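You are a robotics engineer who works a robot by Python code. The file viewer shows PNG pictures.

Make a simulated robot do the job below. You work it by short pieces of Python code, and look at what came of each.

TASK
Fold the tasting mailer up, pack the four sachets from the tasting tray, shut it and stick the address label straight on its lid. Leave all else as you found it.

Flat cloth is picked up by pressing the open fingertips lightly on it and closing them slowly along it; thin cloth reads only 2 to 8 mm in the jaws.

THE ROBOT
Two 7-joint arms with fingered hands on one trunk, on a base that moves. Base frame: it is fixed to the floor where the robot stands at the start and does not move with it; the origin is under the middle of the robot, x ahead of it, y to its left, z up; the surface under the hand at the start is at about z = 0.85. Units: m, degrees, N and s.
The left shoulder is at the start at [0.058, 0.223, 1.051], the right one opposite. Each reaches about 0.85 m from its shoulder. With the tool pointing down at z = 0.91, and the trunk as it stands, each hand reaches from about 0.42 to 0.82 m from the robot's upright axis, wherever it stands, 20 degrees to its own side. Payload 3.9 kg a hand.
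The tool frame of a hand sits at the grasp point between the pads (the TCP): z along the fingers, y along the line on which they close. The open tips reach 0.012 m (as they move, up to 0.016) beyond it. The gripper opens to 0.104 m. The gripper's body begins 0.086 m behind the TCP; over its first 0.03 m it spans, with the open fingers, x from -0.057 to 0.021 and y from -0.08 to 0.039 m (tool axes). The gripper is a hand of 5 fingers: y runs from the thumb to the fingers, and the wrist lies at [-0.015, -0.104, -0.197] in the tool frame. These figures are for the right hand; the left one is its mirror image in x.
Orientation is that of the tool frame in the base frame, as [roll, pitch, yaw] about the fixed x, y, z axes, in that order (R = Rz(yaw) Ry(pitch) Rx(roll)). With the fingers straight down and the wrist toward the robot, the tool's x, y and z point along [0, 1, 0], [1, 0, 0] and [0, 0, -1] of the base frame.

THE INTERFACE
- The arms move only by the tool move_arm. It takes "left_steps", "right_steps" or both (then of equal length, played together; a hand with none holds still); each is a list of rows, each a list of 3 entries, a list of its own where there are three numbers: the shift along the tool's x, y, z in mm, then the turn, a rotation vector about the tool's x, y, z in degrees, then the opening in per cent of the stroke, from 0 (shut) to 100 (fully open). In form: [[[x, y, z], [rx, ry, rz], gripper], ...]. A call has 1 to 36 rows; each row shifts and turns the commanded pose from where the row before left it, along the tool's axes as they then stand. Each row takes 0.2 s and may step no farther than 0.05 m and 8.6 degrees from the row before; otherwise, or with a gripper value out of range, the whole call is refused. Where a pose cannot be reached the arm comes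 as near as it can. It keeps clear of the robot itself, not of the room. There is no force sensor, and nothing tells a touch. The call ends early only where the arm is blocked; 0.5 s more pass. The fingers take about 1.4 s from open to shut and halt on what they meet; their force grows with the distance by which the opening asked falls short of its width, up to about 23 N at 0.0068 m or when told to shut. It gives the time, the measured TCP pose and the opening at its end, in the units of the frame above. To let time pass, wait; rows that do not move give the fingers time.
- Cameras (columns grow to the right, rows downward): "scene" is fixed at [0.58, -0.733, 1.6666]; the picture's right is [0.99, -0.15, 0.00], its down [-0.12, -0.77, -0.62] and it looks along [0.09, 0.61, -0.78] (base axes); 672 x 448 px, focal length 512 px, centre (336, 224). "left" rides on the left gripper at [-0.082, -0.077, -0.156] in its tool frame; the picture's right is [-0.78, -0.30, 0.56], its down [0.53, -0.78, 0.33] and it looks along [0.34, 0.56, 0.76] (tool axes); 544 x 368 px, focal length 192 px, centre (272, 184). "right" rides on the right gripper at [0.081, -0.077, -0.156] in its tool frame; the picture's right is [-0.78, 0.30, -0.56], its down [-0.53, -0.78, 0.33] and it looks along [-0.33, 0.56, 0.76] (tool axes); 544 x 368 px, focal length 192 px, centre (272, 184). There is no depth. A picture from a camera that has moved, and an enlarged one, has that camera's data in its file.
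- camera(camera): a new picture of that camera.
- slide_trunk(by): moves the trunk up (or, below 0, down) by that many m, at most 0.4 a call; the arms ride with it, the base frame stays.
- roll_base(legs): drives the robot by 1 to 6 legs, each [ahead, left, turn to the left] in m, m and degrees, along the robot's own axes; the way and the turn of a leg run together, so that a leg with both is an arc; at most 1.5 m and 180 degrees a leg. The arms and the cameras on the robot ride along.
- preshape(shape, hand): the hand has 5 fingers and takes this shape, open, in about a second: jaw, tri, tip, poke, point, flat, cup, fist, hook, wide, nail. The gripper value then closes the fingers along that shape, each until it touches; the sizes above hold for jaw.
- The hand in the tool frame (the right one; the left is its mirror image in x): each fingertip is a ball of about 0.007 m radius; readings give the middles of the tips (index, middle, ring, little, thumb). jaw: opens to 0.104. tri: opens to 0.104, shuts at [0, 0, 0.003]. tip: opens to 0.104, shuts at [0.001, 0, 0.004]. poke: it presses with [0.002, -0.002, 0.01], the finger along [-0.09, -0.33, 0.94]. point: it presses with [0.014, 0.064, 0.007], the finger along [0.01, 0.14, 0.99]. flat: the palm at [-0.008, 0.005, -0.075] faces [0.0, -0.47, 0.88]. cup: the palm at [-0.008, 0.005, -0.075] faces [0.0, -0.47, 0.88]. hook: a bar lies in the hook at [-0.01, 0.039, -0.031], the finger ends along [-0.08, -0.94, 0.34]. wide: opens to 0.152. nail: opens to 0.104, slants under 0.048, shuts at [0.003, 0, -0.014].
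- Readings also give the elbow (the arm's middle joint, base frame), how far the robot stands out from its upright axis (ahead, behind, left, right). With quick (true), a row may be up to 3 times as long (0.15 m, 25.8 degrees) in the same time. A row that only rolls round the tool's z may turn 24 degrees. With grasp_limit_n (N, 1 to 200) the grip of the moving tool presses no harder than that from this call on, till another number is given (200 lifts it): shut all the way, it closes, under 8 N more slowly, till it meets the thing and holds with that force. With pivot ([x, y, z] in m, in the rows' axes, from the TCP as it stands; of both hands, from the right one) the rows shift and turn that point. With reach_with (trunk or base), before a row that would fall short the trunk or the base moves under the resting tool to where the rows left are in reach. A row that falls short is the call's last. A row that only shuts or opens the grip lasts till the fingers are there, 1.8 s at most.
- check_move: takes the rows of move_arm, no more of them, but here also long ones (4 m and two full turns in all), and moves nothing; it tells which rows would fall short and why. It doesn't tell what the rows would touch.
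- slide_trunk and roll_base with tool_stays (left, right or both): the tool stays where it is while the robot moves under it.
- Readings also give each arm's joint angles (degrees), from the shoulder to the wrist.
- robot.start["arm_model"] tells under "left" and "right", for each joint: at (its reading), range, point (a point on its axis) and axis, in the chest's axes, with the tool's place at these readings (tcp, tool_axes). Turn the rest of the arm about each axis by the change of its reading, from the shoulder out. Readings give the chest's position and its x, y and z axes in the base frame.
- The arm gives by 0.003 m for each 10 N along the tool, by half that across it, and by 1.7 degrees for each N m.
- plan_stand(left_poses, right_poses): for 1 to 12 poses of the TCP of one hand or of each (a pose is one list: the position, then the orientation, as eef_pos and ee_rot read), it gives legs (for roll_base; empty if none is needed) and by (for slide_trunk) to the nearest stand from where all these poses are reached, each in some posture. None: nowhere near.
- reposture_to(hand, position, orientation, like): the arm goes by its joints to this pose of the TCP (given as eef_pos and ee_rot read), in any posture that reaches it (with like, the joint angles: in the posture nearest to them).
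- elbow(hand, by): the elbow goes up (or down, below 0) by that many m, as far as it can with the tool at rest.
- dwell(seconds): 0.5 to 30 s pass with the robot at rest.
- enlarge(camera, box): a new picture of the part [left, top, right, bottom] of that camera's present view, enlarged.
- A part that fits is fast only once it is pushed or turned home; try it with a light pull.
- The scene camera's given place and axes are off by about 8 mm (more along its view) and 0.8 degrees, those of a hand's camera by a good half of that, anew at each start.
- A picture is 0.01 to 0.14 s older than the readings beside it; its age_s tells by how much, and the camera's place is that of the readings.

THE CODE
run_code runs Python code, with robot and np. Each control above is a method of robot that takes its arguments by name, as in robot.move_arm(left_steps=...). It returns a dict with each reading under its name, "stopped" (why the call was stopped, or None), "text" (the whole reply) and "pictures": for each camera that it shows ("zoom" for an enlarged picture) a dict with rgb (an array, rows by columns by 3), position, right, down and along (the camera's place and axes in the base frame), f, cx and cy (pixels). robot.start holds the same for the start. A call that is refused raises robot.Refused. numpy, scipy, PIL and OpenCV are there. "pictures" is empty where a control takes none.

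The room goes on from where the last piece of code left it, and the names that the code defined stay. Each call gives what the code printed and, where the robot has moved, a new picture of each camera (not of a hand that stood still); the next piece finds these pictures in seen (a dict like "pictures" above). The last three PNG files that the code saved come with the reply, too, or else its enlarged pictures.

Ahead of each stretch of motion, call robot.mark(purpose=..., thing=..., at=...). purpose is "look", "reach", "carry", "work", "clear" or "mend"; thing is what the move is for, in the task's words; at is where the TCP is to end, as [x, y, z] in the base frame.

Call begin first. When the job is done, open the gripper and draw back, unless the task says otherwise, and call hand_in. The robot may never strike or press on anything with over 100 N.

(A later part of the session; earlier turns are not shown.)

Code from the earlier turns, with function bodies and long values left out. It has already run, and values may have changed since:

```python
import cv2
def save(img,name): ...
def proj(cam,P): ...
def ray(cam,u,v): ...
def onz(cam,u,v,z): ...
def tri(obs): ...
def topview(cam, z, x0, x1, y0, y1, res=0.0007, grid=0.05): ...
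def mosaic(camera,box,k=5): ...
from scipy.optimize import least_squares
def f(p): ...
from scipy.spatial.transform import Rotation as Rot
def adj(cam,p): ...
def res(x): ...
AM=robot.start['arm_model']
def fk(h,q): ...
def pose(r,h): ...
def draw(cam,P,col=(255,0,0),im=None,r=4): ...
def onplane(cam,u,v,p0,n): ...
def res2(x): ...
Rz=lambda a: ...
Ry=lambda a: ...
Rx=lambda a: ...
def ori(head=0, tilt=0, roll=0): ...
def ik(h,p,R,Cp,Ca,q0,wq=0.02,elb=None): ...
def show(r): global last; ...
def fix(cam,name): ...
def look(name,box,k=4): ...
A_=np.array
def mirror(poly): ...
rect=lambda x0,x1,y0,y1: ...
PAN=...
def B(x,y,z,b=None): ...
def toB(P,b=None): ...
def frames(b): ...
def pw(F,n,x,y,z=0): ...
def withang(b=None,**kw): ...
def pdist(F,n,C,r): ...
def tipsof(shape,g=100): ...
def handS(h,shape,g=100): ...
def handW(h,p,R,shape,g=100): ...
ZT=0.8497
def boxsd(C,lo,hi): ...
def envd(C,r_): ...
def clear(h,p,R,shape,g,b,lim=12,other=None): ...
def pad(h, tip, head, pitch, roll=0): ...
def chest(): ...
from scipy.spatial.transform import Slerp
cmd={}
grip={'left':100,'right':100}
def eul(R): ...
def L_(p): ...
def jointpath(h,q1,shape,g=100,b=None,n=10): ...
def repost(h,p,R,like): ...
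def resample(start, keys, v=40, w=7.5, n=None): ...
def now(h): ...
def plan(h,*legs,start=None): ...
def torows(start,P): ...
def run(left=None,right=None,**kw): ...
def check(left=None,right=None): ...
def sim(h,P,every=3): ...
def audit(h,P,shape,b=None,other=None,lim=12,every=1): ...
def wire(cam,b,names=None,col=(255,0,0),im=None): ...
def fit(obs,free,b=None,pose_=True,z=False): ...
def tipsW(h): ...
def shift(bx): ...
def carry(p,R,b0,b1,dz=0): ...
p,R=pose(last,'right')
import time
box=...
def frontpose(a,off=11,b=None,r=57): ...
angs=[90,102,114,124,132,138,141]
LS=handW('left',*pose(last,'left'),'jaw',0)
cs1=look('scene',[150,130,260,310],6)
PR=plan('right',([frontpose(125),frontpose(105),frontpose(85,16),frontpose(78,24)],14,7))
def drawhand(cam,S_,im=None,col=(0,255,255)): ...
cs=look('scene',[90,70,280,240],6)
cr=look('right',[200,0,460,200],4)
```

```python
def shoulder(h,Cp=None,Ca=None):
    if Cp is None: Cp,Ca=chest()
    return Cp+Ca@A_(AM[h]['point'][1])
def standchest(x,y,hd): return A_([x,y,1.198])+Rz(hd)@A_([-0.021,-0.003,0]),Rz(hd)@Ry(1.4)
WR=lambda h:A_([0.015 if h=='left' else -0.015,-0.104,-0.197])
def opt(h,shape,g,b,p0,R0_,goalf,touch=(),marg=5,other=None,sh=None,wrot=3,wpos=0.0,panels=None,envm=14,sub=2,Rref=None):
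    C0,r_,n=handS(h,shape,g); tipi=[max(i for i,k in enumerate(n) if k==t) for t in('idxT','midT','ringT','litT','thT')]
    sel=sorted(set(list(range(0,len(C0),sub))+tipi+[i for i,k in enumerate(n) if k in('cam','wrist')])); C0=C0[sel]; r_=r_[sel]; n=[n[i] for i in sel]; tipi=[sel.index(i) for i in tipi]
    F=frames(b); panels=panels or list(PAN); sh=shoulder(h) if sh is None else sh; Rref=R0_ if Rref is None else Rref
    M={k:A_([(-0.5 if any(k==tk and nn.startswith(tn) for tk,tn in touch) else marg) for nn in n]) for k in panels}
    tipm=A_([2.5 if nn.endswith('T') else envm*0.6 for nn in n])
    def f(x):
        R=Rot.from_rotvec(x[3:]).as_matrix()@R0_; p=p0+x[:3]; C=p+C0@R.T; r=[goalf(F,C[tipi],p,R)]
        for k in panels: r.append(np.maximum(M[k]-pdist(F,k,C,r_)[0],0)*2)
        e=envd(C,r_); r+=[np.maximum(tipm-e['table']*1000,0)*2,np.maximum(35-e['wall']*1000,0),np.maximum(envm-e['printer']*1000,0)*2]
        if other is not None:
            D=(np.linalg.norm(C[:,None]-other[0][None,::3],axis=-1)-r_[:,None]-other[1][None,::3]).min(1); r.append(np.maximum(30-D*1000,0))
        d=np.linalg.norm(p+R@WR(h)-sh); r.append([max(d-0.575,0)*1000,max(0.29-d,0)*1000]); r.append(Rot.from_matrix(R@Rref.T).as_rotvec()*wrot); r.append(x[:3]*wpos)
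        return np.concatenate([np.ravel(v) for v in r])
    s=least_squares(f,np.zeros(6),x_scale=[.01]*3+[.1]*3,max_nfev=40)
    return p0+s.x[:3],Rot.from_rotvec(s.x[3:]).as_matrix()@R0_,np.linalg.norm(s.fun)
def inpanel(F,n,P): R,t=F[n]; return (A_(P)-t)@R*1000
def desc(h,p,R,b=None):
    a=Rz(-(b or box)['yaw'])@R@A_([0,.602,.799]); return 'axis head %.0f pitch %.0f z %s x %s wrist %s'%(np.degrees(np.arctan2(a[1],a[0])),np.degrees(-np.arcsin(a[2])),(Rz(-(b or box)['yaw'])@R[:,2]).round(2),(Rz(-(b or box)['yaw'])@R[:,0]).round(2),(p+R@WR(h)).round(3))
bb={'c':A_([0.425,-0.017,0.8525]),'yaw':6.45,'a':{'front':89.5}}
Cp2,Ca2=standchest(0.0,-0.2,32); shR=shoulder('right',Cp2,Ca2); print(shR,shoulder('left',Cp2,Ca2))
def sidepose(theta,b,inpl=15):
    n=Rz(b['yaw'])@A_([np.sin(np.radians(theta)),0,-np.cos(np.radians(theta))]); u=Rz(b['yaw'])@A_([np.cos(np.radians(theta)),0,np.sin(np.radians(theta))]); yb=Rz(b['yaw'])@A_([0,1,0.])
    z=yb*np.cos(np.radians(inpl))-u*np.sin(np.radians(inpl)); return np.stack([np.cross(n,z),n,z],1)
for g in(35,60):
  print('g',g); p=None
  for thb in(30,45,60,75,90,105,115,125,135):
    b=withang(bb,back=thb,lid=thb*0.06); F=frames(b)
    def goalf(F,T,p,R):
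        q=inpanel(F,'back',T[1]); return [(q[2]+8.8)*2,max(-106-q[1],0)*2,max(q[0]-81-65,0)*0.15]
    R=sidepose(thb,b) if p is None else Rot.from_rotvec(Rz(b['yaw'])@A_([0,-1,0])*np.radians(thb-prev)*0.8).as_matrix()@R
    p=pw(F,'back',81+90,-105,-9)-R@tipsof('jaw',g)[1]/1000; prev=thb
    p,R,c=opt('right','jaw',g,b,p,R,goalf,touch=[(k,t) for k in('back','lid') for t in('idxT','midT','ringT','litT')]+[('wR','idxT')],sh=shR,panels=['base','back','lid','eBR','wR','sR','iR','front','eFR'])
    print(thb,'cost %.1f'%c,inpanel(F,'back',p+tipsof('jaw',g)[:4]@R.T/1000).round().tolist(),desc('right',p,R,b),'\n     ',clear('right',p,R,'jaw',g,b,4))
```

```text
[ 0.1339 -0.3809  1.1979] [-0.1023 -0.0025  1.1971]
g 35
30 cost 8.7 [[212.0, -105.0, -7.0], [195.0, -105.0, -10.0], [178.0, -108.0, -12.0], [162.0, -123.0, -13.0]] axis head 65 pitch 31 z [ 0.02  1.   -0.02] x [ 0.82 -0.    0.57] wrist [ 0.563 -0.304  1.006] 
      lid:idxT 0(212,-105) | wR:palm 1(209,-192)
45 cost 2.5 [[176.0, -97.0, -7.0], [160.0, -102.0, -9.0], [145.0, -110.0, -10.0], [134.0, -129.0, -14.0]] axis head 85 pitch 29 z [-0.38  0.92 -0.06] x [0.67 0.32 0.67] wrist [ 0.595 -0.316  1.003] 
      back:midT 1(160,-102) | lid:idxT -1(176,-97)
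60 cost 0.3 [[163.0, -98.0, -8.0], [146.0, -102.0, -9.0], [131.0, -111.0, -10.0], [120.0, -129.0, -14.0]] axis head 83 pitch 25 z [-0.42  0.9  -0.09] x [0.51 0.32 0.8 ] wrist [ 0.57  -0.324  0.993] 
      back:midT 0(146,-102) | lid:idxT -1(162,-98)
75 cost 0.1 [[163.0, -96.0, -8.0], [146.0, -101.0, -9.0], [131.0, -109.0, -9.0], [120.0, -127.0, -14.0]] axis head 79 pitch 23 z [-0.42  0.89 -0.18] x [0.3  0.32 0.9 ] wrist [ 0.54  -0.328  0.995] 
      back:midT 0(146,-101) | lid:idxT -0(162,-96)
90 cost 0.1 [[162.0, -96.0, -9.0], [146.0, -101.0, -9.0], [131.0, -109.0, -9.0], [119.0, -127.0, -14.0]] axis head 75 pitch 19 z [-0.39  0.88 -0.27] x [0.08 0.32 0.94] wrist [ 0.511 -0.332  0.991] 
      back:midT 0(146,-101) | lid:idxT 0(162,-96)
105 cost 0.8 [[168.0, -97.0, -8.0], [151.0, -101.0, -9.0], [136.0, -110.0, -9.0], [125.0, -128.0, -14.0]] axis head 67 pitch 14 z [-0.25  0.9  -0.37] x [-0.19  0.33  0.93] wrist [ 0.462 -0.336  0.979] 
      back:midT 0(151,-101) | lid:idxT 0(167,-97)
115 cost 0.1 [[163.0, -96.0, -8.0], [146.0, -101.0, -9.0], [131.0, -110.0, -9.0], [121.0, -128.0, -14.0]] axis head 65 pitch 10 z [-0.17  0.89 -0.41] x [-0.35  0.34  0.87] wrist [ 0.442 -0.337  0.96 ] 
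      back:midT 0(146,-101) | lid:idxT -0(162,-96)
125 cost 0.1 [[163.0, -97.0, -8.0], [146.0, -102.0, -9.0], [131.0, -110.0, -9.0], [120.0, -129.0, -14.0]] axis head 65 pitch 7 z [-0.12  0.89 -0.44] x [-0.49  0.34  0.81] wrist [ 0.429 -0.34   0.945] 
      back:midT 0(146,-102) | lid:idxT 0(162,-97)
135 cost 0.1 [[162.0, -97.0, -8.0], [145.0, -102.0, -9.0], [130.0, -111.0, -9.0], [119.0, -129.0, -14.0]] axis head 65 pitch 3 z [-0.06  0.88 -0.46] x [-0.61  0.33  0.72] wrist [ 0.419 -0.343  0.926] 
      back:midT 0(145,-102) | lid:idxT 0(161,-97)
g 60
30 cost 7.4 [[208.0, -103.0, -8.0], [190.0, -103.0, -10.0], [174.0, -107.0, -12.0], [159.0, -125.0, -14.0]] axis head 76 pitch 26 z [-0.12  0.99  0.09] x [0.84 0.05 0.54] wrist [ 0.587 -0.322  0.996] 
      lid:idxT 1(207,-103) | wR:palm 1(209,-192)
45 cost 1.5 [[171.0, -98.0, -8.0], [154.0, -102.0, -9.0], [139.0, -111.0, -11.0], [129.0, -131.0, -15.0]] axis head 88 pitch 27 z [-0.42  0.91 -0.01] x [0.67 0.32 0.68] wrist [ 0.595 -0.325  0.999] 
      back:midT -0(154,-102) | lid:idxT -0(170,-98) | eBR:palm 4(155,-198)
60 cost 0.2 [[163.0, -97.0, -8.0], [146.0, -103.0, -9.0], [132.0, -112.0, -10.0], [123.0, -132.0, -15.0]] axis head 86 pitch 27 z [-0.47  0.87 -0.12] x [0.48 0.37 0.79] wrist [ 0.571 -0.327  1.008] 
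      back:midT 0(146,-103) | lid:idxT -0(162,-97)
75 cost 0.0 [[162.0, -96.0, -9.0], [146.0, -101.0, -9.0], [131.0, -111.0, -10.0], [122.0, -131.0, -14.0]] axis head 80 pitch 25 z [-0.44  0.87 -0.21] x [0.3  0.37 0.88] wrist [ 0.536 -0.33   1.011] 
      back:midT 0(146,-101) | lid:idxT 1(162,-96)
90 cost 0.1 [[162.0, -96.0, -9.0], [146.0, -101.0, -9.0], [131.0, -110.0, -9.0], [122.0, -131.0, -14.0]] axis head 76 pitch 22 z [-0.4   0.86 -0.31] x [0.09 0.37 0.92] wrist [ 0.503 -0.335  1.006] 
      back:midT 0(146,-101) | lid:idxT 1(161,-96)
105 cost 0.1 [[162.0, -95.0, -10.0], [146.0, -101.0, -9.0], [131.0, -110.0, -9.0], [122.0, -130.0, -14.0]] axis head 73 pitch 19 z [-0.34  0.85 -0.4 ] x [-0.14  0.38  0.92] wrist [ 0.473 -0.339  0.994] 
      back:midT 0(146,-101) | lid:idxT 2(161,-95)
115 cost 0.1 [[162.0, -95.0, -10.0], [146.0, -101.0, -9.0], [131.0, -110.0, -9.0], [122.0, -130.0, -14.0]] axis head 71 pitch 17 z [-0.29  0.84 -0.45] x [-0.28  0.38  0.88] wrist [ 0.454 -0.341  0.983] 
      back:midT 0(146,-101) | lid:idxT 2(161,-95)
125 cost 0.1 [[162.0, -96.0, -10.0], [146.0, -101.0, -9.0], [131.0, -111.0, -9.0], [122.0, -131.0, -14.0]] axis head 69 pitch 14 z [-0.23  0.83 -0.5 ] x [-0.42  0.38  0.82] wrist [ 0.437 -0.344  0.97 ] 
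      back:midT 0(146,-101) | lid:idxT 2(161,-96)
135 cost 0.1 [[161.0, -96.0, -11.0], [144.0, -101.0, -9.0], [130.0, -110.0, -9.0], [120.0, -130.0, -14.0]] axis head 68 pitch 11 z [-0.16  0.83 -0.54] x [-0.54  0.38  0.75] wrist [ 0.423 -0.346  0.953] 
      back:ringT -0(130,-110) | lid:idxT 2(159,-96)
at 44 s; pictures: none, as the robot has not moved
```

```python
shL=shoulder('left',Cp2,Ca2)
for thb in(125,135):
  b=withang(bb,back=thb)
  for (xb,yb) in((-15,0),(-15,50),(0,90),(-15,95)):
    for hd in(-10,-50,-90):
      R=ori(bb['yaw']+hd,15); p=B(xb,yb,11,bb)
      def goalf(F,T,p,R):
          q=toB((T[0]+T[1])/2,bb); zz=min(toB(T[0],bb)[2],toB(T[1],bb)[2]); return [(q[0]-xb)*1.0,(q[1]-yb)*1.0,(zz-8)*3,max(np.cos(np.radians(32))+R[2,2],0)*300]
      p,R,c=opt('left','jaw',0,b,p,R,goalf,touch=[('base',t) for t in('idxT','midT','ringT','thT')],marg=3,sh=shL,panels=['base','back','lid','tuck','eBL','wL','front','eFL'],wrot=1)
      print(thb,xb,yb,hd,'cost %.1f'%c,toB(p,bb).round(),desc('left',p,R,b),'|',clear('left',p,R,'jaw',0,b,1))
```

```text
125 -15 0 -10 cost 0.1 [-18.  -1.  11.] axis head -10 pitch 41 z [ 0.21 -0.06 -0.98] x [ 0.14  0.99 -0.03] wrist [0.264 0.005 1.033] | base:idxT 0(-18,-8)
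125 -15 0 -50 cost 0.6 [-19.   1.  12.] axis head -38 pitch 32 z [ 0.19 -0.35 -0.92] x [ 0.49  0.84 -0.23] wrist [0.275 0.092 1.008] | base:ringT -0(-2,22) | lid:ring1 1(196,41)
125 -15 0 -90 cost 109.4 [-7.  3. 13.] axis head -105 pitch 45 z [ 0.14 -0.21 -0.97] x [ 0.85 -0.47  0.23] wrist [0.44  0.112 1.049] | lid:palm -19(229,54) | wL:cam -8(280,138)
125 -15 50 -10 cost 0.1 [-18.  49.  11.] axis head -10 pitch 41 z [ 0.21 -0.06 -0.98] x [ 0.14  0.99 -0.03] wrist [0.258 0.054 1.033] | base:idxT 0(-18,42)
125 -15 50 -50 cost 1.1 [-19.  51.  12.] axis head -45 pitch 28 z [ 0.19 -0.42 -0.89] x [ 0.6   0.77 -0.23] wrist [0.276 0.163 0.995] | base:ringT -1(1,70) | lid:palm -0(196,110) | wL:palm -0(196,110)
125 -15 50 -90 cost 93.5 [-17.  52.  14.] axis head -161 pitch 66 z [ 0.15  0.19 -0.97] x [ 0.5  -0.86 -0.09] wrist [0.468 0.04  1.079] | lid:palm -19(237,44)
125 0 90 -10 cost 0.8 [-4. 90. 11.] axis head -28 pitch 26 z [ 0.35 -0.34 -0.87] x [ 0.36  0.91 -0.22] wrist [0.247 0.161 0.987] | base:ringT -0(10,114) | front:th1 1(-162,124)
125 0 90 -50 cost 5.2 [-7. 92. 14.] axis head -52 pitch 41 z [ 0.54  0.   -0.84] x [0.84 0.05 0.54] wrist [0.298 0.166 1.038] | base:idxT 0(-11,91)
125 0 90 -90 cost 69.7 [ 1. 96. 17.] axis head -84 pitch 52 z [-0.36 -0.16 -0.92] x [ 0.72  0.57 -0.38] wrist [0.422 0.204 1.054] | base:ringT -1(23,109) | back:mid1 -10(144,82) | lid:idx1 -10(170,82) | wL:th1 -16(205,130)
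125 -15 95 -10 cost 0.1 [-18.  94.  11.] axis head -10 pitch 41 z [ 0.21 -0.06 -0.98] x [ 0.14  0.99 -0.03] wrist [0.253 0.099 1.033] | base:idxT 0(-18,87)
125 -15 95 -50 cost 0.3 [-19.  96.  11.] axis head -40 pitch 31 z [ 0.24 -0.3  -0.92] x [ 0.59  0.8  -0.11] wrist [0.264 0.187 1.005] | base:midT 0(-9,101) | wL:palm -0(204,146)
125 -15 95 -90 cost 0.9 [-19.  97.  11.] axis head -51 pitch 23 z [ 0.21 -0.47 -0.86] x [ 0.7   0.68 -0.2 ] wrist [0.276 0.226 0.979] | base:ringT -0(3,113) | wL:palm -0(195,156)
135 -15 0 -10 cost 15.6 [-26.  -4.  10.] axis head 51 pitch 27 z [ 0.28  0.35 -0.9 ] x [-0.78  0.63 -0.  ] wrist [ 0.29  -0.168  0.993] | base:idxT 1(-19,-7) | front:th1 0(-162,-60) | lid:idx1 -2(223,-16) | wR:cam -20(263,-177)
135 -15 0 -50 cost 82.5 [-14.   2.  12.] axis head -43 pitch 25 z [ 0.56 -0.14 -0.82] x [0.75 0.51 0.42] wrist [0.263 0.091 0.991] | base:idxT -1(-17,-3) | front:th1 -17(-155,37) | lid:palm -17(230,22)
135 -15 0 -90 cost 75.7 [-19.  15.  18.] axis head -92 pitch 34 z [-0.22 -0.33 -0.92] x [ 0.95  0.15 -0.29] wrist [0.419 0.164 1.017] | back:lit2 -10(143,12) | lid:th1 -16(211,70) | wL:wrist -1(221,126)
135 -15 50 -10 cost 17.3 [-26.  43.  11.] axis head 50 pitch 25 z [ 0.27  0.39 -0.88] x [-0.74  0.67  0.06] wrist [ 0.282 -0.123  0.989] | base:idxT 0(-19,40) | front:th1 -1(-159,-16) | lid:idx1 -3(221,25) | wR:cam -9(261,-135)
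135 -15 50 -50 cost 48.2 [-31.  50.  12.] axis head -42 pitch 27 z [ 0.15 -0.53 -0.83] x [ 0.42  0.8  -0.43] wrist [0.256 0.161 0.987] | base:ringT -5(-16,71) | front:th1 -9(-158,99) | lid:mid1 -7(208,93) | eFL:palm -1(-164,148) | wL:ring1 -2(196,106) | table:ringT -3
135 -15 50 -90 cost 77.2 [-23.  47.  15.] axis head -91 pitch 42 z [-0.23 -0.22 -0.95] x [ 0.93  0.23 -0.28] wrist [0.41  0.176 1.034] | base:ringT 1(4,50) | back:lit1 -10(145,41) | lid:th1 -16(221,95) | wL:th1 -0(221,95)
135 0 90 -10 cost 114.6 [22. 92. 13.] axis head -4 pitch 18 z [ 0.58  0.06 -0.81] x [0.13 0.98 0.17] wrist [0.239 0.079 0.969] | front:palm -7(-168,95) | back:ring2 -10(150,113) | lid:palm -17(214,102) | eFL:wrist 1(-179,111) | eBL:lit2 -4(154,131) | wL:palm -17(218,123)
135 0 90 -50 cost 70.9 [-12.  96.  15.] axis head -81 pitch 35 z [-0.21 -0.38 -0.9 ] x [ 0.85  0.39 -0.36] wrist [0.387 0.244 1.016] | base:ringT -1(13,103) | back:ring1 -10(147,95) | lid:mid1 -10(165,89) | wL:th1 -17(214,154)
135 0 90 -90 cost 68.6 [-12.  93.  14.] axis head -88 pitch 46 z [-0.25 -0.17 -0.95] x [ 0.89  0.34 -0.3 ] wrist [0.411 0.211 1.043] | base:ringT -1(13,98) | back:ring1 -10(146,80) | lid:idx1 -10(189,78) | wL:th1 -16(208,132)
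135 -15 95 -10 cost 19.0 [-23.  91.  10.] axis head 44 pitch 25 z [ 0.31  0.36 -0.88] x [-0.67  0.74  0.06] wrist [ 0.265 -0.062  0.989] | base:idxT 0(-17,88) | front:th1 -4(-159,37) | lid:idx1 -4(220,73)
135 -15 95 -50 cost 38.9 [-28. 112.   8.] axis head -56 pitch 16 z [ 0.22 -0.58 -0.79] x [ 0.78  0.59 -0.21] wrist [0.271 0.261 0.952] | base:midT -2(-17,114) | eFL:th1 -8(-146,178) | wL:ring1 -6(200,158) | sL:ringT -3(-4,126) | table:ringT -0
135 -15 95 -90 cost 79.4 [-23.  90.  16.] axis head -90 pitch 43 z [-0.24 -0.2  -0.95] x [ 0.92  0.27 -0.29] wrist [0.402 0.214 1.039] | back:lit1 -10(145,85) | lid:mid1 -10(182,74) | wL:th1 -16(219,134)
at 44 s; pictures: none, as the robot has not moved
```

```python
STAND=(-0.04,-0.17,30); Cp2,Ca2=standchest(*STAND); shR=shoulder('right',Cp2,Ca2); shL=shoulder('left',Cp2,Ca2)
E0=A_([0.377,0,ZT]); EAX=Rz(6.45)@A_([0,1,0.])
_frames=frames
def frames(b):
    F=_frames(b)
    if b.get('tip'):
        D=Rot.from_rotvec(-EAX*np.radians(b['tip'])).as_matrix()
        F={k:(D@R,E0+D@(t-E0)) for k,(R,t) in F.items()}
    return F
def tipped(p,R,phi):
    D=Rot.from_rotvec(-EAX*np.radians(phi)).as_matrix(); return E0+D@(p-E0),D@R
GB=60; BK={}
def backpath(b0,angs,g=GB):
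    out={}; R=None
    for thb in angs:
        b=withang(b0,back=thb); F=frames(b); rr=np.interp(thb,[35,60],[92,63])
        def goalf(F,T,p,R):
            q=inpanel(F,'back',T[1]); return [(q[2]+8.8)*2,max(-102-q[1],0)*2,(q[0]-81-rr)*0.3]
        R=sidepose(thb+8,b,10) if R is None else Rot.from_rotvec(Rz(b['yaw'])@A_([0,-1,0])*np.radians(thb-prev)*0.72).as_matrix()@R
        p=pw(F,'back',81+rr,-103,-9)-R@tipsof('jaw',g)[1]/1000; prev=thb
        p,R,c=opt('right','jaw',g,b,p,R,goalf,touch=[(k,t) for k in('back','lid') for t in('idxT','midT','ringT')],marg=4,sh=shR,panels=['base','back','lid','eBR','wR','sR','iR','front','eFR'],envm=26,wrot=6)
        out[thb]=(p,R,g)
        print(thb,'cost %.1f'%c,inpanel(F,'back',p+tipsof('jaw',g)[:4]@R.T/1000).round().tolist(),desc('right',p,R,b),'\n     ',clear('right',p,R,'jaw',g,b,5))
    return out
BK=backpath(box,[38,48,60,72,84,96,108,118,126,133])
q=A_([60,30,-60,60,40,-60,0.])
for a,(p,R,g) in BK.items():
    q,e,J=ik('right',p,R,Cp2,Ca2,q); seg=J[5]+np.linspace(0,1,15)[:,None]*(J[3]-J[5]); print(a,q.round(),round(e,1),J[3].round(2),'forearm',{k:round(v.min()*1000) for k,v in envd(seg,np.full(15,0.048)).items()})
```

```text
38 cost 5.2 [[198.0, -101.0, -9.0], [181.0, -102.0, -10.0], [165.0, -108.0, -11.0], [151.0, -126.0, -13.0]] axis head 77 pitch 25 z [-0.2   0.98  0.05] x [0.77 0.13 0.62] wrist [ 0.605 -0.316  1.002] 
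      lid:idxT -0(198,-101) | eBR:lit1 4(156,-181) | wR:palm -0(207,-190)
48 cost 1.2 [[177.0, -98.0, -8.0], [160.0, -102.0, -9.0], [145.0, -110.0, -10.0], [134.0, -129.0, -13.0]] axis head 83 pitch 26 z [-0.36  0.93 -0.01] x [0.66 0.26 0.7 ] wrist [ 0.605 -0.319  1.004] 
      back:midT 1(160,-102) | lid:idxT -1(177,-98) | eBR:lit1 2(147,-188) | wR:palm 2(199,-186)
60 cost 0.9 [[161.0, -96.0, -9.0], [144.0, -102.0, -9.0], [130.0, -111.0, -10.0], [121.0, -132.0, -14.0]] axis head 87 pitch 28 z [-0.48  0.87 -0.11] x [0.51 0.38 0.77] wrist [ 0.599 -0.318  1.009] 
      back:midT 0(144,-102) | lid:idxT 0(161,-96) | eBR:palm 4(151,-197)
72 cost 0.1 [[160.0, -96.0, -10.0], [144.0, -102.0, -9.0], [129.0, -111.0, -9.0], [121.0, -132.0, -13.0]] axis head 83 pitch 27 z [-0.46  0.87 -0.18] x [0.38 0.38 0.84] wrist [ 0.573 -0.322  1.013] 
      back:midT 0(144,-102) | lid:idxT 1(160,-96) | eBR:palm 4(150,-197)
84 cost 0.2 [[160.0, -96.0, -10.0], [144.0, -102.0, -9.0], [129.0, -111.0, -9.0], [120.0, -132.0, -13.0]] axis head 79 pitch 25 z [-0.45  0.86 -0.26] x [0.22 0.38 0.9 ] wrist [ 0.55  -0.328  1.011] 
      back:ringT -0(129,-111) | lid:idxT 1(160,-96) | eBR:litT 4(120,-132)
96 cost 0.2 [[160.0, -96.0, -11.0], [144.0, -102.0, -9.0], [129.0, -111.0, -9.0], [120.0, -132.0, -13.0]] axis head 77 pitch 23 z [-0.42  0.85 -0.33] x [0.05 0.39 0.92] wrist [ 0.527 -0.333  1.006] 
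      back:ringT -0(129,-111) | lid:idxT 2(160,-96) | eBR:litT 4(120,-132)
108 cost 0.2 [[160.0, -95.0, -11.0], [144.0, -101.0, -9.0], [130.0, -110.0, -8.0], [120.0, -130.0, -13.0]] axis head 74 pitch 21 z [-0.37  0.83 -0.41] x [-0.12  0.4   0.91] wrist [ 0.504 -0.335  0.999] 
      back:ringT -0(130,-110) | lid:idxT 2(160,-95) | eBR:litT 4(120,-130)
118 cost 0.6 [[160.0, -96.0, -11.0], [144.0, -102.0, -9.0], [130.0, -112.0, -9.0], [120.0, -131.0, -15.0]] axis head 76 pitch 22 z [-0.39  0.78 -0.5 ] x [-0.27  0.42  0.87] wrist [ 0.502 -0.338  1.   ] 
      back:ringT -0(130,-112) | lid:idxT 2(160,-96) | eBR:ringT 4(130,-112) | wR:th1 4(206,-191)
126 cost 0.6 [[160.0, -96.0, -11.0], [144.0, -102.0, -9.0], [129.0, -111.0, -9.0], [120.0, -130.0, -17.0]] axis head 79 pitch 22 z [-0.39  0.72 -0.58] x [-0.42  0.42  0.8 ] wrist [ 0.504 -0.337  1.   ] 
      back:midT -0(144,-102) | lid:idxT 2(160,-96) | eBR:ringT 5(129,-111) | wR:th1 4(203,-188)
133 cost 0.3 [[160.0, -96.0, -11.0], [144.0, -102.0, -9.0], [129.0, -111.0, -9.0], [119.0, -130.0, -18.0]] axis head 79 pitch 23 z [-0.37  0.68 -0.63] x [-0.5   0.42  0.75] wrist [ 0.499 -0.337  1.   ] 
      back:midT 0(144,-102) | lid:idxT 2(160,-96) | eBR:ringT 5(129,-111) | wR:th1 3(202,-187)
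38 [ 36.  38. -17.  65. 100. -65.  65.] 0.0 [ 0.33 -0.44  0.99] forearm {'table': 99, 'wall': 644, 'printer': 25}
48 [ 36.  38. -17.  65. 101. -71.  54.] 0.0 [ 0.33 -0.45  0.99] forearm {'table': 100, 'wall': 647, 'printer': 27}
60 [ 35.  39. -18.  67. 101. -73.  45.] 0.0 [ 0.33 -0.45  0.99] forearm {'table': 102, 'wall': 645, 'printer': 30}
72 [ 29.  41. -15.  76. 100. -68.  41.] 0.0 [ 0.31 -0.47  0.98] forearm {'table': 99, 'wall': 647, 'printer': 31}
84 [ 24.  41. -11.  83.  99. -64.  34.] 0.0 [ 0.29 -0.48  0.98] forearm {'table': 95, 'wall': 649, 'printer': 30}
96 [ 18.  41.  -8.  89.  99. -60.  26.] 0.0 [ 0.27 -0.5   0.97] forearm {'table': 91, 'wall': 652, 'printer': 27}
108 [ 13.  41.  -6.  93.  97. -56.  17.] 0.0 [ 0.25 -0.5   0.96] forearm {'table': 86, 'wall': 652, 'printer': 23}
118 [ 13.  41.  -5.  94.  98. -58.   7.] 0.0 [ 0.25 -0.51  0.96] forearm {'table': 87, 'wall': 654, 'printer': 23}
126 [ 13.  41.  -5.  94.  99. -60.  -2.] 0.0 [ 0.25 -0.51  0.96] forearm {'table': 87, 'wall': 654, 'printer': 23}
133 [ 12.  41.  -5.  95.  98. -61.  -7.] 0.0 [ 0.25 -0.51  0.96] forearm {'table': 88, 'wall': 653, 'printer': 24}
at 44 s; pictures: none, as the robot has not moved
```

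```python
YB=Rz(box['yaw'])@A_([0,1,0.]); XB=Rz(box['yaw'])@A_([1,0,0.]); UP=A_([0,0,1.])
pe,Re,_=BK[38]; pe=pe-YB*0.004
for ph_,ba in((22,0),(19,0),(16,0),(14,0),(12,0),(8,14),(4,27),(0,38)):
    b=withang(back=ba); b['tip']=ph_; print(ph_,ba,clear('right',pe,Re,'jaw',GB,b,14))
b=withang(); b['tip']=21
print('entry')
for d,up in((0.125,0.07),(0.12,0.03),(0.105,0.015),(0.08,0.008),(0.05,0.003),(0.025,0)):
    print(d,clear('right',pe-YB*d+UP*up,Re,'jaw',85,b,20))
Rp=ori(box['yaw']); pp=B(-80.5,25,56)
print('pinch',clear('left',pp,Rp,'jaw',25,box,15))
q=A_(last['left_joint angles'])
for ph_ in(0,10,21):
    q,e,J=ik('left',*tipped(pp,Rp,ph_),Cp2,Ca2,q); print(q.round(),round(e,1),J[3].round(2),J[5].round(2))
Rh=ori(box['yaw']-10,13); ph=B(-19,5,11)
for a in(125,130,133): print(a,clear('left',ph,Rh,'jaw',0,withang(back=a),10,other=handW('right',*BK[133][:2],'jaw',GB)))
q,e,J=ik('left',ph,Rh,Cp2,Ca2,q); print(q.round(),round(e,1),J[3].round(2),J[5].round(2))
```

```text
22 0 eBR:palm 10(150,-216) | table:lit1 15
19 0 lid:idxT 7(187,-105) | eBR:palm 5(151,-212) | wR:idxT 9(187,-105) | table:lit1 15
16 0 back:ringT 10(158,-112) | lid:idxT -6(188,-105) | eBR:palm 1(152,-204) | wR:idxT -4(190,-112) | table:lit1 15
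14 0 back:ringT 2(158,-112) | lid:idxT -6(190,-112) | eBR:palm -0(153,-200) | wR:idx1 -10(200,-166) | table:lit1 15
12 0 back:ringT -5(159,-112) | lid:midT -8(175,-113) | eBR:lit1 -2(149,-190) | wR:idx1 -10(200,-141) | table:lit1 15
8 14 back:ringT -2(159,-112) | lid:midT -8(174,-106) | eBR:lit1 -1(149,-190) | wR:idx2 -10(194,-119) | table:lit1 15
4 27 back:ringT 2(161,-112) | lid:idxT -6(194,-105) | eBR:lit1 2(152,-189) | wR:idxT -3(195,-112) | table:lit1 15
0 38 back:ringT 5(165,-112) | lid:idxT -0(198,-105) | eBR:litT 5(151,-130) | wR:idxT 2(199,-111) | table:lit1 15
entry
0.125 printer:lit1 28
0.12 printer:palm -7
0.105 table:lit1 28 | printer:palm -7
0.08 table:lit1 21 | printer:palm 5
0.05 table:lit1 16 | printer:wrist 12
0.025 table:lit1 13 | printer:wrist 17
pinch front:thT 6(-138,25)
[ 44.   8. -58. 110.  17. -96.  45.] 0.0 [0.05 0.17 0.96] [ 0.25 -0.01  1.11]
[ 39.  13. -62. 118.   7. -89.  49.] 0.0 [0.01 0.18 0.95] [ 0.2  -0.01  1.08]
[ 33.  18. -66. 122.  -8. -80.  54.] 0.0 [-0.03  0.19  0.93] [ 0.16 -0.02  1.04]
125 base:idxT 1(-19,-2) | front:th1 1(-163,8) | lid:mid1 4(211,14) | table:idxT 4
130 base:idxT 1(-19,-2) | front:th1 1(-163,8) | lid:mid1 -7(212,14) | table:idxT 4
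133 base:idxT 1(-19,-2) | front:th1 1(-163,8) | back:ring1 9(166,28) | lid:palm -13(219,45) | tuck:wrist 2(313,36) | table:idxT 4
[ 43.  11. -64. 100.  11. -68.  42.] 0.0 [0.04 0.18 0.96] [ 0.27 -0.    1.03]
at 44 s; pictures: none, as the robot has not moved
```

```python
def entrypath(phi,g=75):
    b=withang(); b['tip']=phi; out=[]; R=Re.copy(); p=pe+UP*0.025
    for y in(-108,-135,-160,-185,-212):
        def goalf(F,T,p,R):
            q=inpanel(F,'back',T[1]); return [(q[1]-y)*1.0,(q[0]-178)*0.3,(q[2]+24)*0.15]
        F=frames(b); p=pw(F,'back',178,y,-26)-R@tipsof('jaw',g)[1]/1000
        p,R,c=opt('right','jaw',g,b,p,R,goalf,marg=9,sh=shR,panels=['base','back','lid','eBR','wR','sR','iR'],envm=28,wrot=12)
        out.append((p,R,g)); print(y,'cost %.1f'%c,inpanel(F,'back',p+tipsof('jaw',g)[[0,1,4]]@R.T/1000).round().tolist(),desc('right',p,R,b),'\n     ',clear('right',p,R,'jaw',g,b,20))
    return out[::-1]
EN=entrypath(26)
```

```text
-108 cost 0.1 [[195.0, -107.0, -20.0], [178.0, -108.0, -24.0], [171.0, -126.0, 65.0]] axis head 78 pitch 25 z [-0.21  0.98  0.05] x [0.77 0.14 0.62] wrist [ 0.602 -0.324  1.038] 
      lid:idxT 11(195,-107) | eBR:palm 9(158,-207) | wR:idx1 10(205,-176)
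-135 cost 0.0 [[195.0, -134.0, -20.0], [178.0, -135.0, -24.0], [171.0, -153.0, 65.0]] axis head 78 pitch 25 z [-0.21  0.98  0.05] x [0.77 0.14 0.62] wrist [ 0.606 -0.351  1.039] 
      wR:idxT 11(195,-134)
-160 cost 0.0 [[195.0, -159.0, -20.0], [178.0, -160.0, -24.0], [171.0, -178.0, 65.0]] axis head 78 pitch 25 z [-0.21  0.98  0.05] x [0.77 0.14 0.62] wrist [ 0.61  -0.376  1.039] 
      wR:idxT 11(195,-159)
-185 cost 0.2 [[195.0, -184.0, -19.0], [178.0, -185.0, -24.0], [171.0, -203.0, 66.0]] axis head 78 pitch 26 z [-0.21  0.98  0.04] x [0.77 0.14 0.62] wrist [ 0.613 -0.399  1.043] 
      wR:idxT 17(195,-184) | printer:palm 28
-212 cost 2.0 [[195.0, -209.0, -13.0], [179.0, -212.0, -17.0], [176.0, -218.0, 74.0]] axis head 77 pitch 34 z [-0.2   0.98 -0.09] x [0.79 0.21 0.57] wrist [ 0.614 -0.409  1.08 ] 
      printer:palm 26
at 44 s; pictures: none, as the robot has not moved
```

```python
robot.mark(purpose='reach',thing='tasting mailer front wall',at=L_(pp))
r=robot.preshape(shape='jaw',hand='right'); show(r); grip['right']=100
Rmid=Slerp([0,1],Rot.from_matrix([cmd['right'][1],EN[0][1]]))(0.7).as_matrix()
pmid=A_([0.47,-0.22,1.005])
PR=plan('right',([(A_([0.27,-0.19,0.885]),Slerp([0,1],Rot.from_matrix([cmd['right'][1],Rmid]))(0.2).as_matrix()),(A_([0.36,-0.235,0.965]),Slerp([0,1],Rot.from_matrix([cmd['right'][1],Rmid]))(0.6).as_matrix()),(pmid,Rmid,85)],35,7.5))
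pl0,Rl0=cmd['left']
PL=plan('left',([(pl0+UP*0.02,Rl0,0)],12),([(pl0+UP*0.075-XB*0.012,Rp,10),(pp+UP*0.055+XB*0.05,Rp,25),(pp+UP*0.045,Rp,30)],28))
audit('right',PR,'jaw',lim=20); print('L'); audit('left',PL,'jaw',lim=12); sim('right',PR,3); sim('left',PL,4)
r=check(PL,PR)
```

```text
t 44.9 stopped None
left [0.4589, -0.0089, 0.8624] [179.2, 0.0, 84.4] w 0.0002 jaw q [45.8, 18.3, -49.4, 90.9, 23.3, -76.2, 35.4] elb [0.1244, 0.1975, 0.9845]
right [0.255, -0.1227, 0.8354] [151.6, -0.2, 130.1] w 0.0998 jaw q [23.0, 43.5, -75.7, 129.9, -25.6, -52.1, 67.0] elb [0.094, -0.5572, 0.9649]
3 eFR:ringT 11(-144,-171)
4 eFR:midT 3(-158,-170)
5 eFR:midT 18(-169,-185)
L
0 base:midT 3(28,15) | table:midT 6
1 table:midT 16
0 [ 25.  50. -73. 134. -17. -51.  70.] 0.0 elb [ 0.1  -0.58  1.  ] wr [ 0.14 -0.28  0.98]
3 [ 38.  65. -67. 136.  19. -43.  75.] 0.0 elb [ 0.11 -0.63  1.08] wr [ 0.2  -0.34  1.05]
6 [ 53.  68. -64. 124.  64. -40.  63.] 0.0 elb [ 0.12 -0.64  1.12] wr [ 0.29 -0.38  1.11]
9 [ 60.  58. -60. 103.  90. -50.  56.] 0.0 elb [ 0.17 -0.6   1.11] wr [ 0.38 -0.39  1.13]
11 [ 63.  50. -59.  87. 100. -58.  56.] 0.0 elb [ 0.2  -0.57  1.11] wr [ 0.45 -0.4   1.14]
0 [ 46.  18. -49.  91.  24. -78.  35.] 0.0 elb [0.13 0.2  0.98] wr [0.35 0.02 1.06]
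4 [  50.   16.  -47.  103.   19. -100.   50.] 0.0 elb [0.14 0.19 1.  ] wr [ 0.32 -0.01  1.14]
7 [  45.   19.  -47.  119.   18. -109.   55.] 0.0 elb [0.12 0.21 0.98] wr [ 0.25 -0.01  1.15]
every row is in reach
left fingertips at the last pose, as now bent (base frame): [[0.351, -0.012, 0.951], [0.354, 0.006, 0.95], [0.351, 0.02, 0.953], [0.35, 0.035, 0.965], [0.356, -0.003, 0.954]]
right fingertips at the last pose, as now bent (base frame): [[0.525, -0.207, 0.981], [0.52, -0.215, 0.968], [0.518, -0.23, 0.956], [0.519, -0.257, 0.955], [0.426, -0.218, 1.033]]
at 45 s; pictures: scene, right
```

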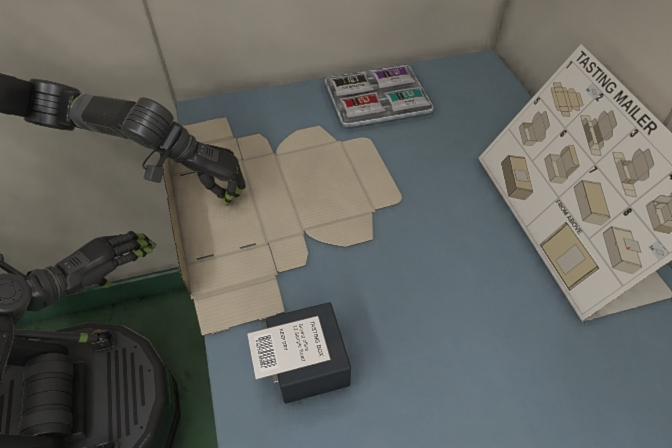

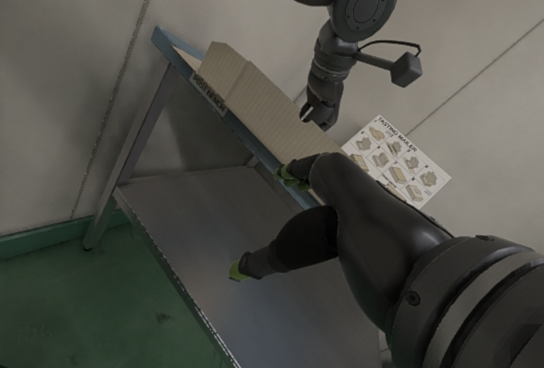

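```python
sl=Slerp([0,1],Rot.from_matrix([cmd['right'][1],Rmid]))
PR=plan('right',([(A_([0.262,-0.18,0.90]),sl(0.2).as_matrix()),(A_([0.35,-0.23,0.99]),sl(0.6).as_matrix()),(pmid,Rmid,85)],35,7.5))
Rp2=ori(box['yaw'],6)
PL=plan('left',([(pl0+UP*0.02,Rl0,0)],12),([(pl0+UP*0.075-XB*0.012,Rp2,10),(pp+UP*0.055+XB*0.05,Rp2,25),(pp+UP*0.045,Rp2,30)],28))
audit('right',PR,'jaw',lim=20)
r=run(PL,PR)
def rollto(x,y,hd,**kw):
    x0,y0,h0=last['robot x, y, heading']; d=Rz(-h0)@A_([x-x0,y-y0,0])
    r=robot.roll_base(legs=[[round(float(d[0]),4),round(float(d[1]),4),round(float(hd-h0),2)]],**kw); show(r); print(r['robot x, y, heading'],r['chest position'],r['stands out'])
    for h in('left','right'): cmd[h]=pose(r,h)
    return r
if not r['stopped']: r=rollto(*STAND,tool_stays='both')
```

```text
4 eFR:ringT 19(-173,-177)
t 48.0 stopped None
left [0.3517, -0.0079, 0.9536] [173.9, -0.1, 99.6] w 0.0313 jaw q [42.4, 20.7, -48.9, 123.3, 11.6, -106.9, 55.5] elb [0.1076, 0.2124, 0.9745]
right [0.4709, -0.2194, 1.0066] [-137.6, -47.8, 64.6] w 0.0903 jaw q [62.4, 49.8, -56.9, 87.7, 99.0, -59.3, 56.2] elb [0.2037, -0.5676, 1.1014]
left err mm [ 0.6 -1.   0.1] deg [ 0.1 -0.1  0.1] tips [[-5.5, 21.8, 4.3], [10.9, 21.7, 3.7], [26.7, 22.4, 0.6], [43.1, 25.1, -12.1], [0.1, -24.7, 3.2]]
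right err mm [0.9 0.6 1.6] deg [ 0.4 -0.2  0.3] tips [[5.9, 50.4, 4.6], [-11.0, 51.8, 4.1], [-26.9, 52.2, -0.1], [-42.8, 50.3, -16.3], [0.1, -50.3, 4.0]]
t 52.0 stopped None
left [0.3515, -0.0081, 0.9533] [173.8, -0.3, 99.7] w 0.0313 jaw q [46.8, 8.8, -58.8, 117.2, 15.0, -99.3, 48.6] elb [0.0615, 0.1848, 0.9781]
right [0.4725, -0.2208, 1.005] [-137.6, -47.4, 64.5] w 0.0886 jaw q [43.0, 92.5, -54.2, 117.3, 107.4, -33.5, 65.9] elb [0.2657, -0.6277, 1.2064]
[-0.0352, -0.1649, 29.9] [-0.0514, -0.1786, 1.1997] [0.472, 0.359, 0.328, 0.618]
at 52 s; pictures: scene, right, left
```

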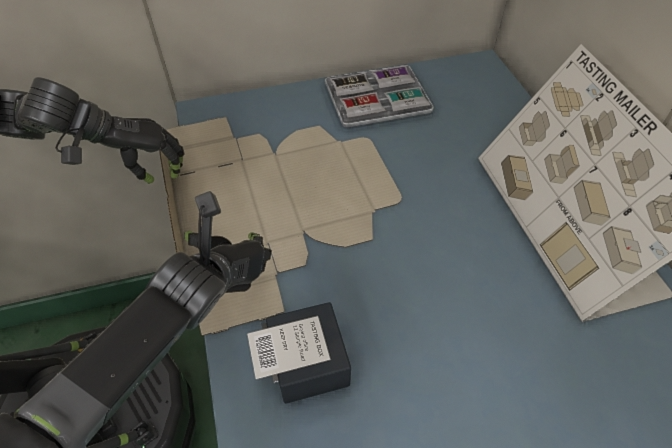

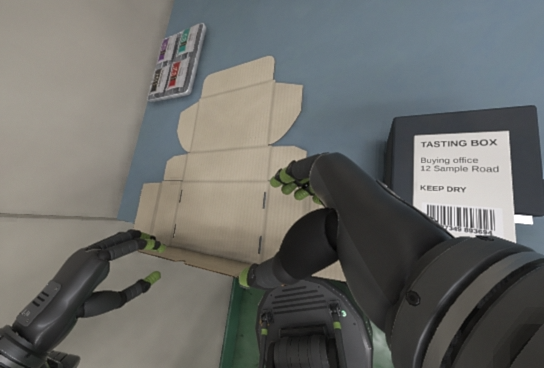

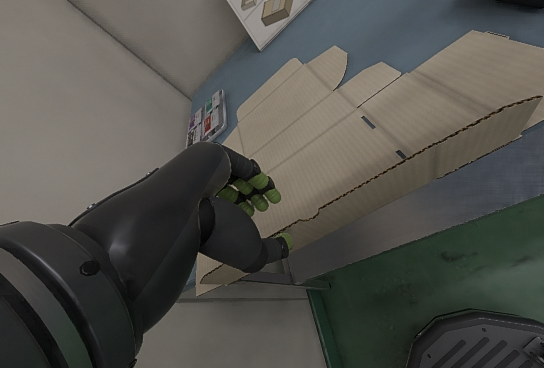

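```python
cl=look('left',[180,20,544,310],3); save(wire(cl,box),'a.png')
cr=look('right',[110,40,340,300],4); save(wire(cr,box),'b.png')
Cp,Ca=chest(); shR=shoulder('right'); shL=shoulder('left'); print(shR,shL)
```

```text
[ 0.0929 -0.3509  1.1992] [-0.1302  0.0354  1.1994]
at 52 s; pictures: a.png, b.png
```

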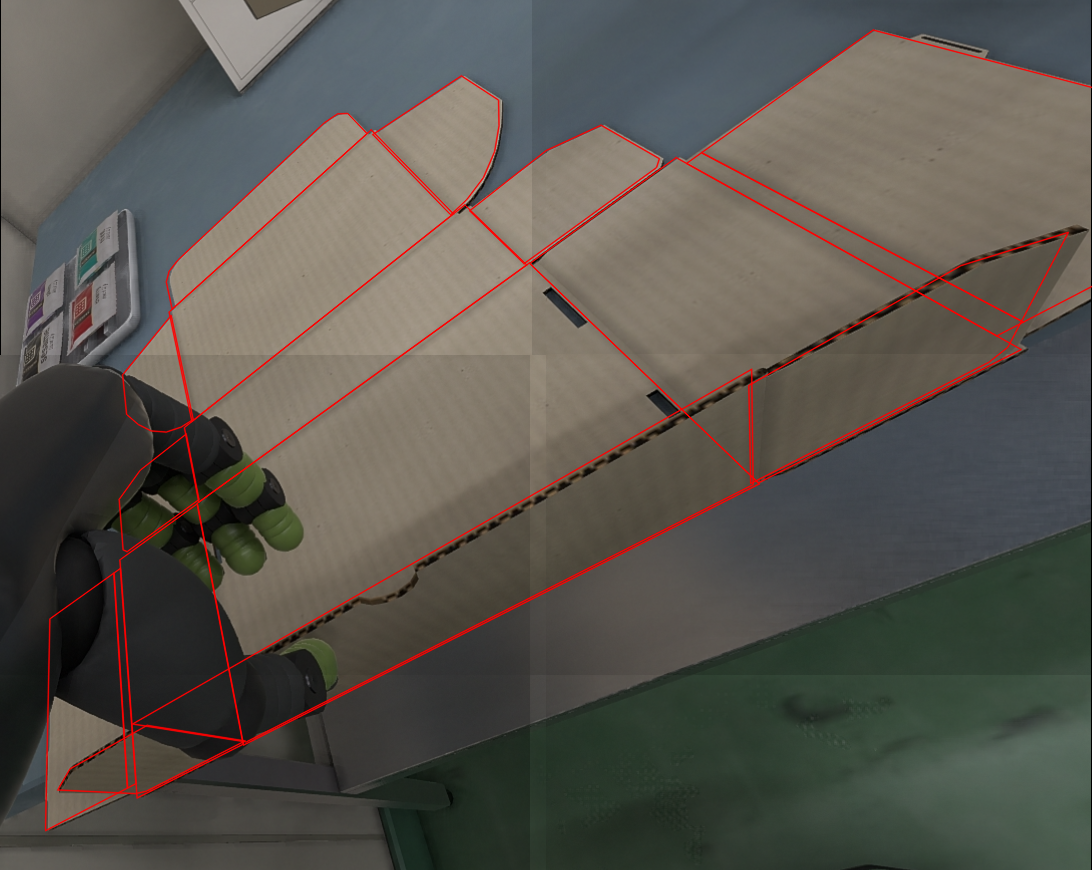

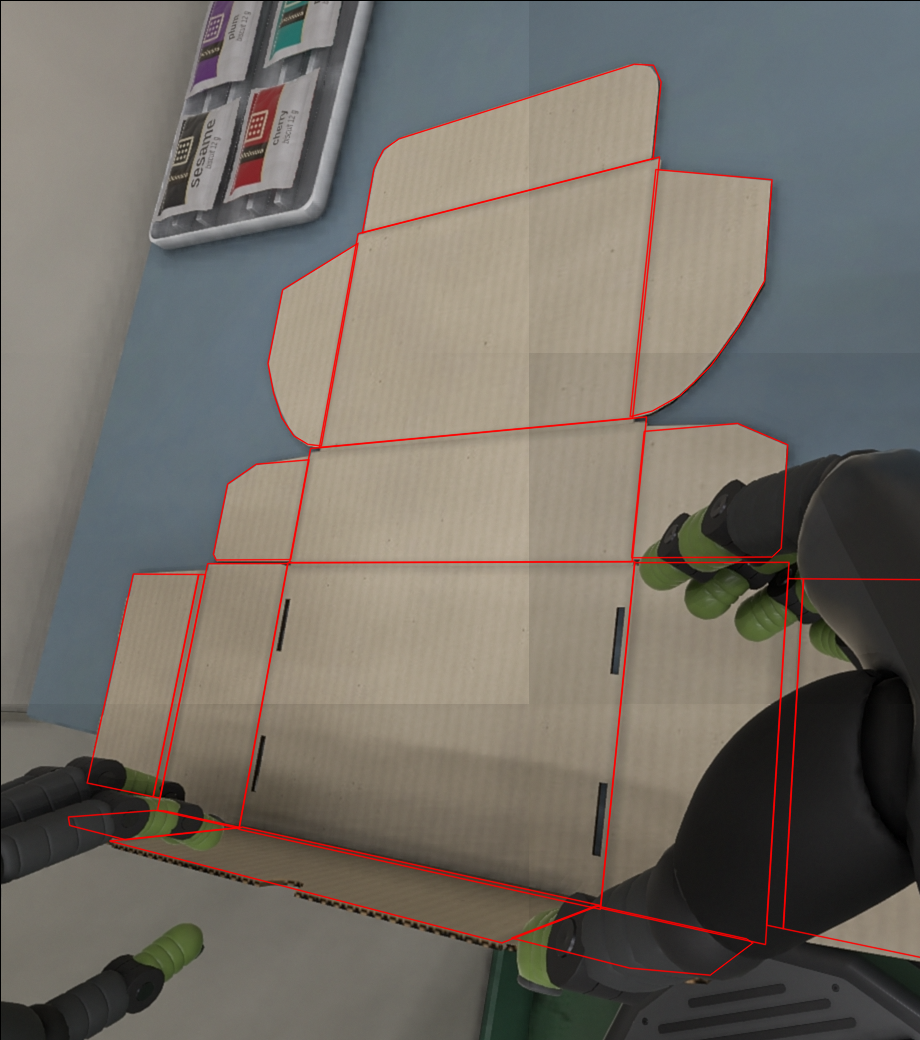

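```python
pp=B(-81,25,55); Rp=ori(box['yaw'])
PL=plan('left',([(pp,Rp,30)],16))+[(pp,Rp,0)]
for ph_ in(10,20,28):
    b=withang(); b['tip']=ph_; print(clear('right',*cmd['right'],'jaw',85,b,45), '||', clear('left',*tipped(pp,Rp,ph_),'jaw',12,b,10))
r=run(PL)
PL=[(*tipped(pp,Rp,a),0) for a in(3,7,12,17,22,26,28)]
sim('left',PL,3); check(PL)
```

```text
printer:lit1 61 || front:thT -1(-137,25)
printer:lit1 61 || front:thT -1(-137,25)
sR:ringT 44(79,-224) | tR:ringT 42(79,-224) | iR:litT 38(75,-248) | printer:lit1 61 || front:thT -1(-137,25)
t 54.6 stopped None
left [0.3508, -0.0062, 0.9082] [179.8, 0.1, 99.6] w 0.0 jaw q [46.5, 10.4, -61.8, 111.7, 19.2, -95.5, 50.2] elb [0.0536, 0.1899, 0.9789]
right [0.4726, -0.2208, 1.005] [-137.6, -47.4, 64.5] w 0.0886 jaw q [43.1, 92.5, -54.2, 117.3, 107.4, -33.6, 65.9] elb [0.2639, -0.6288, 1.2085]
left err mm [0.1 0.8 0.7] deg [-0.1 -0.2  0.1] tips [[-7.7, 2.8, 4.0], [10.9, 4.7, 3.1], [27.6, 3.2, 1.1], [42.7, 1.5, -11.3], [-1.3, -9.2, 2.9]]
0 [ 45.  12. -63. 114.  16. -94.  51.] 0.0 elb [0.05 0.19 0.97] wr [ 0.23 -0.01  1.1 ]
3 [ 39.  18. -69. 122.  -2. -84.  57.] 0.0 elb [0.   0.21 0.95] wr [ 0.18 -0.02  1.05]
6 [ 33.  22. -74. 124. -19. -75.  63.] 0.0 elb [-0.04  0.21  0.94] wr [ 0.14 -0.02  1.01]
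every row is in reach
left fingertips at the last pose, as now bent (base frame): [[0.332, -0.016, 0.887], [0.329, 0.003, 0.888], [0.325, 0.019, 0.888], [0.315, 0.033, 0.899], [0.32, -0.011, 0.882]]
at 55 s; pictures: scene, left
```

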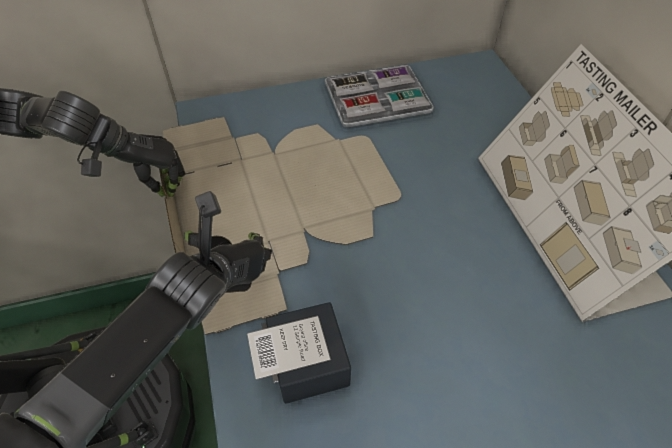

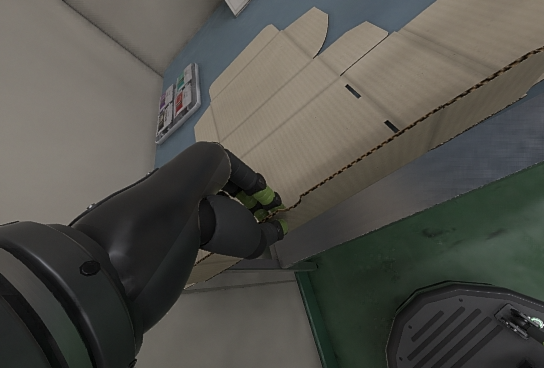

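```python
robot.mark(purpose='work',thing='tasting mailer',at=L_(PL[-1][0]))
r=run(PL)
bt=withang(); bt['tip']=28
cs=look('scene',[120,40,420,350],4); save(wire(cs,bt),'a.png')
cr=look('right',[90,0,340,300],4); save(wire(cr,bt),'b.png')
```

```text
t 56.4 stopped None
left [0.3254, -0.0104, 0.8918] [151.9, 1.3, 99.0] w 0.0 jaw q [32.8, 22.4, -73.9, 124.2, -18.7, -74.9, 63.4] elb [-0.0399, 0.2115, 0.9375]
right [0.4704, -0.2195, 1.006] [-137.6, -47.4, 64.5] w 0.0886 jaw q [43.0, 92.5, -54.2, 117.2, 107.5, -33.5, 65.7] elb [0.2652, -0.6276, 1.2071]
left err mm [-1.4 -0.7  3.7] deg [ 0.2 -0.1 -0.2] tips [[-6.1, 4.2, 3.9], [9.5, 3.5, 3.1], [28.4, 1.6, 1.5], [42.7, 1.5, -11.3], [-0.7, -8.8, 2.0]]
at 56 s; pictures: scene, left, a.png, b.png
```

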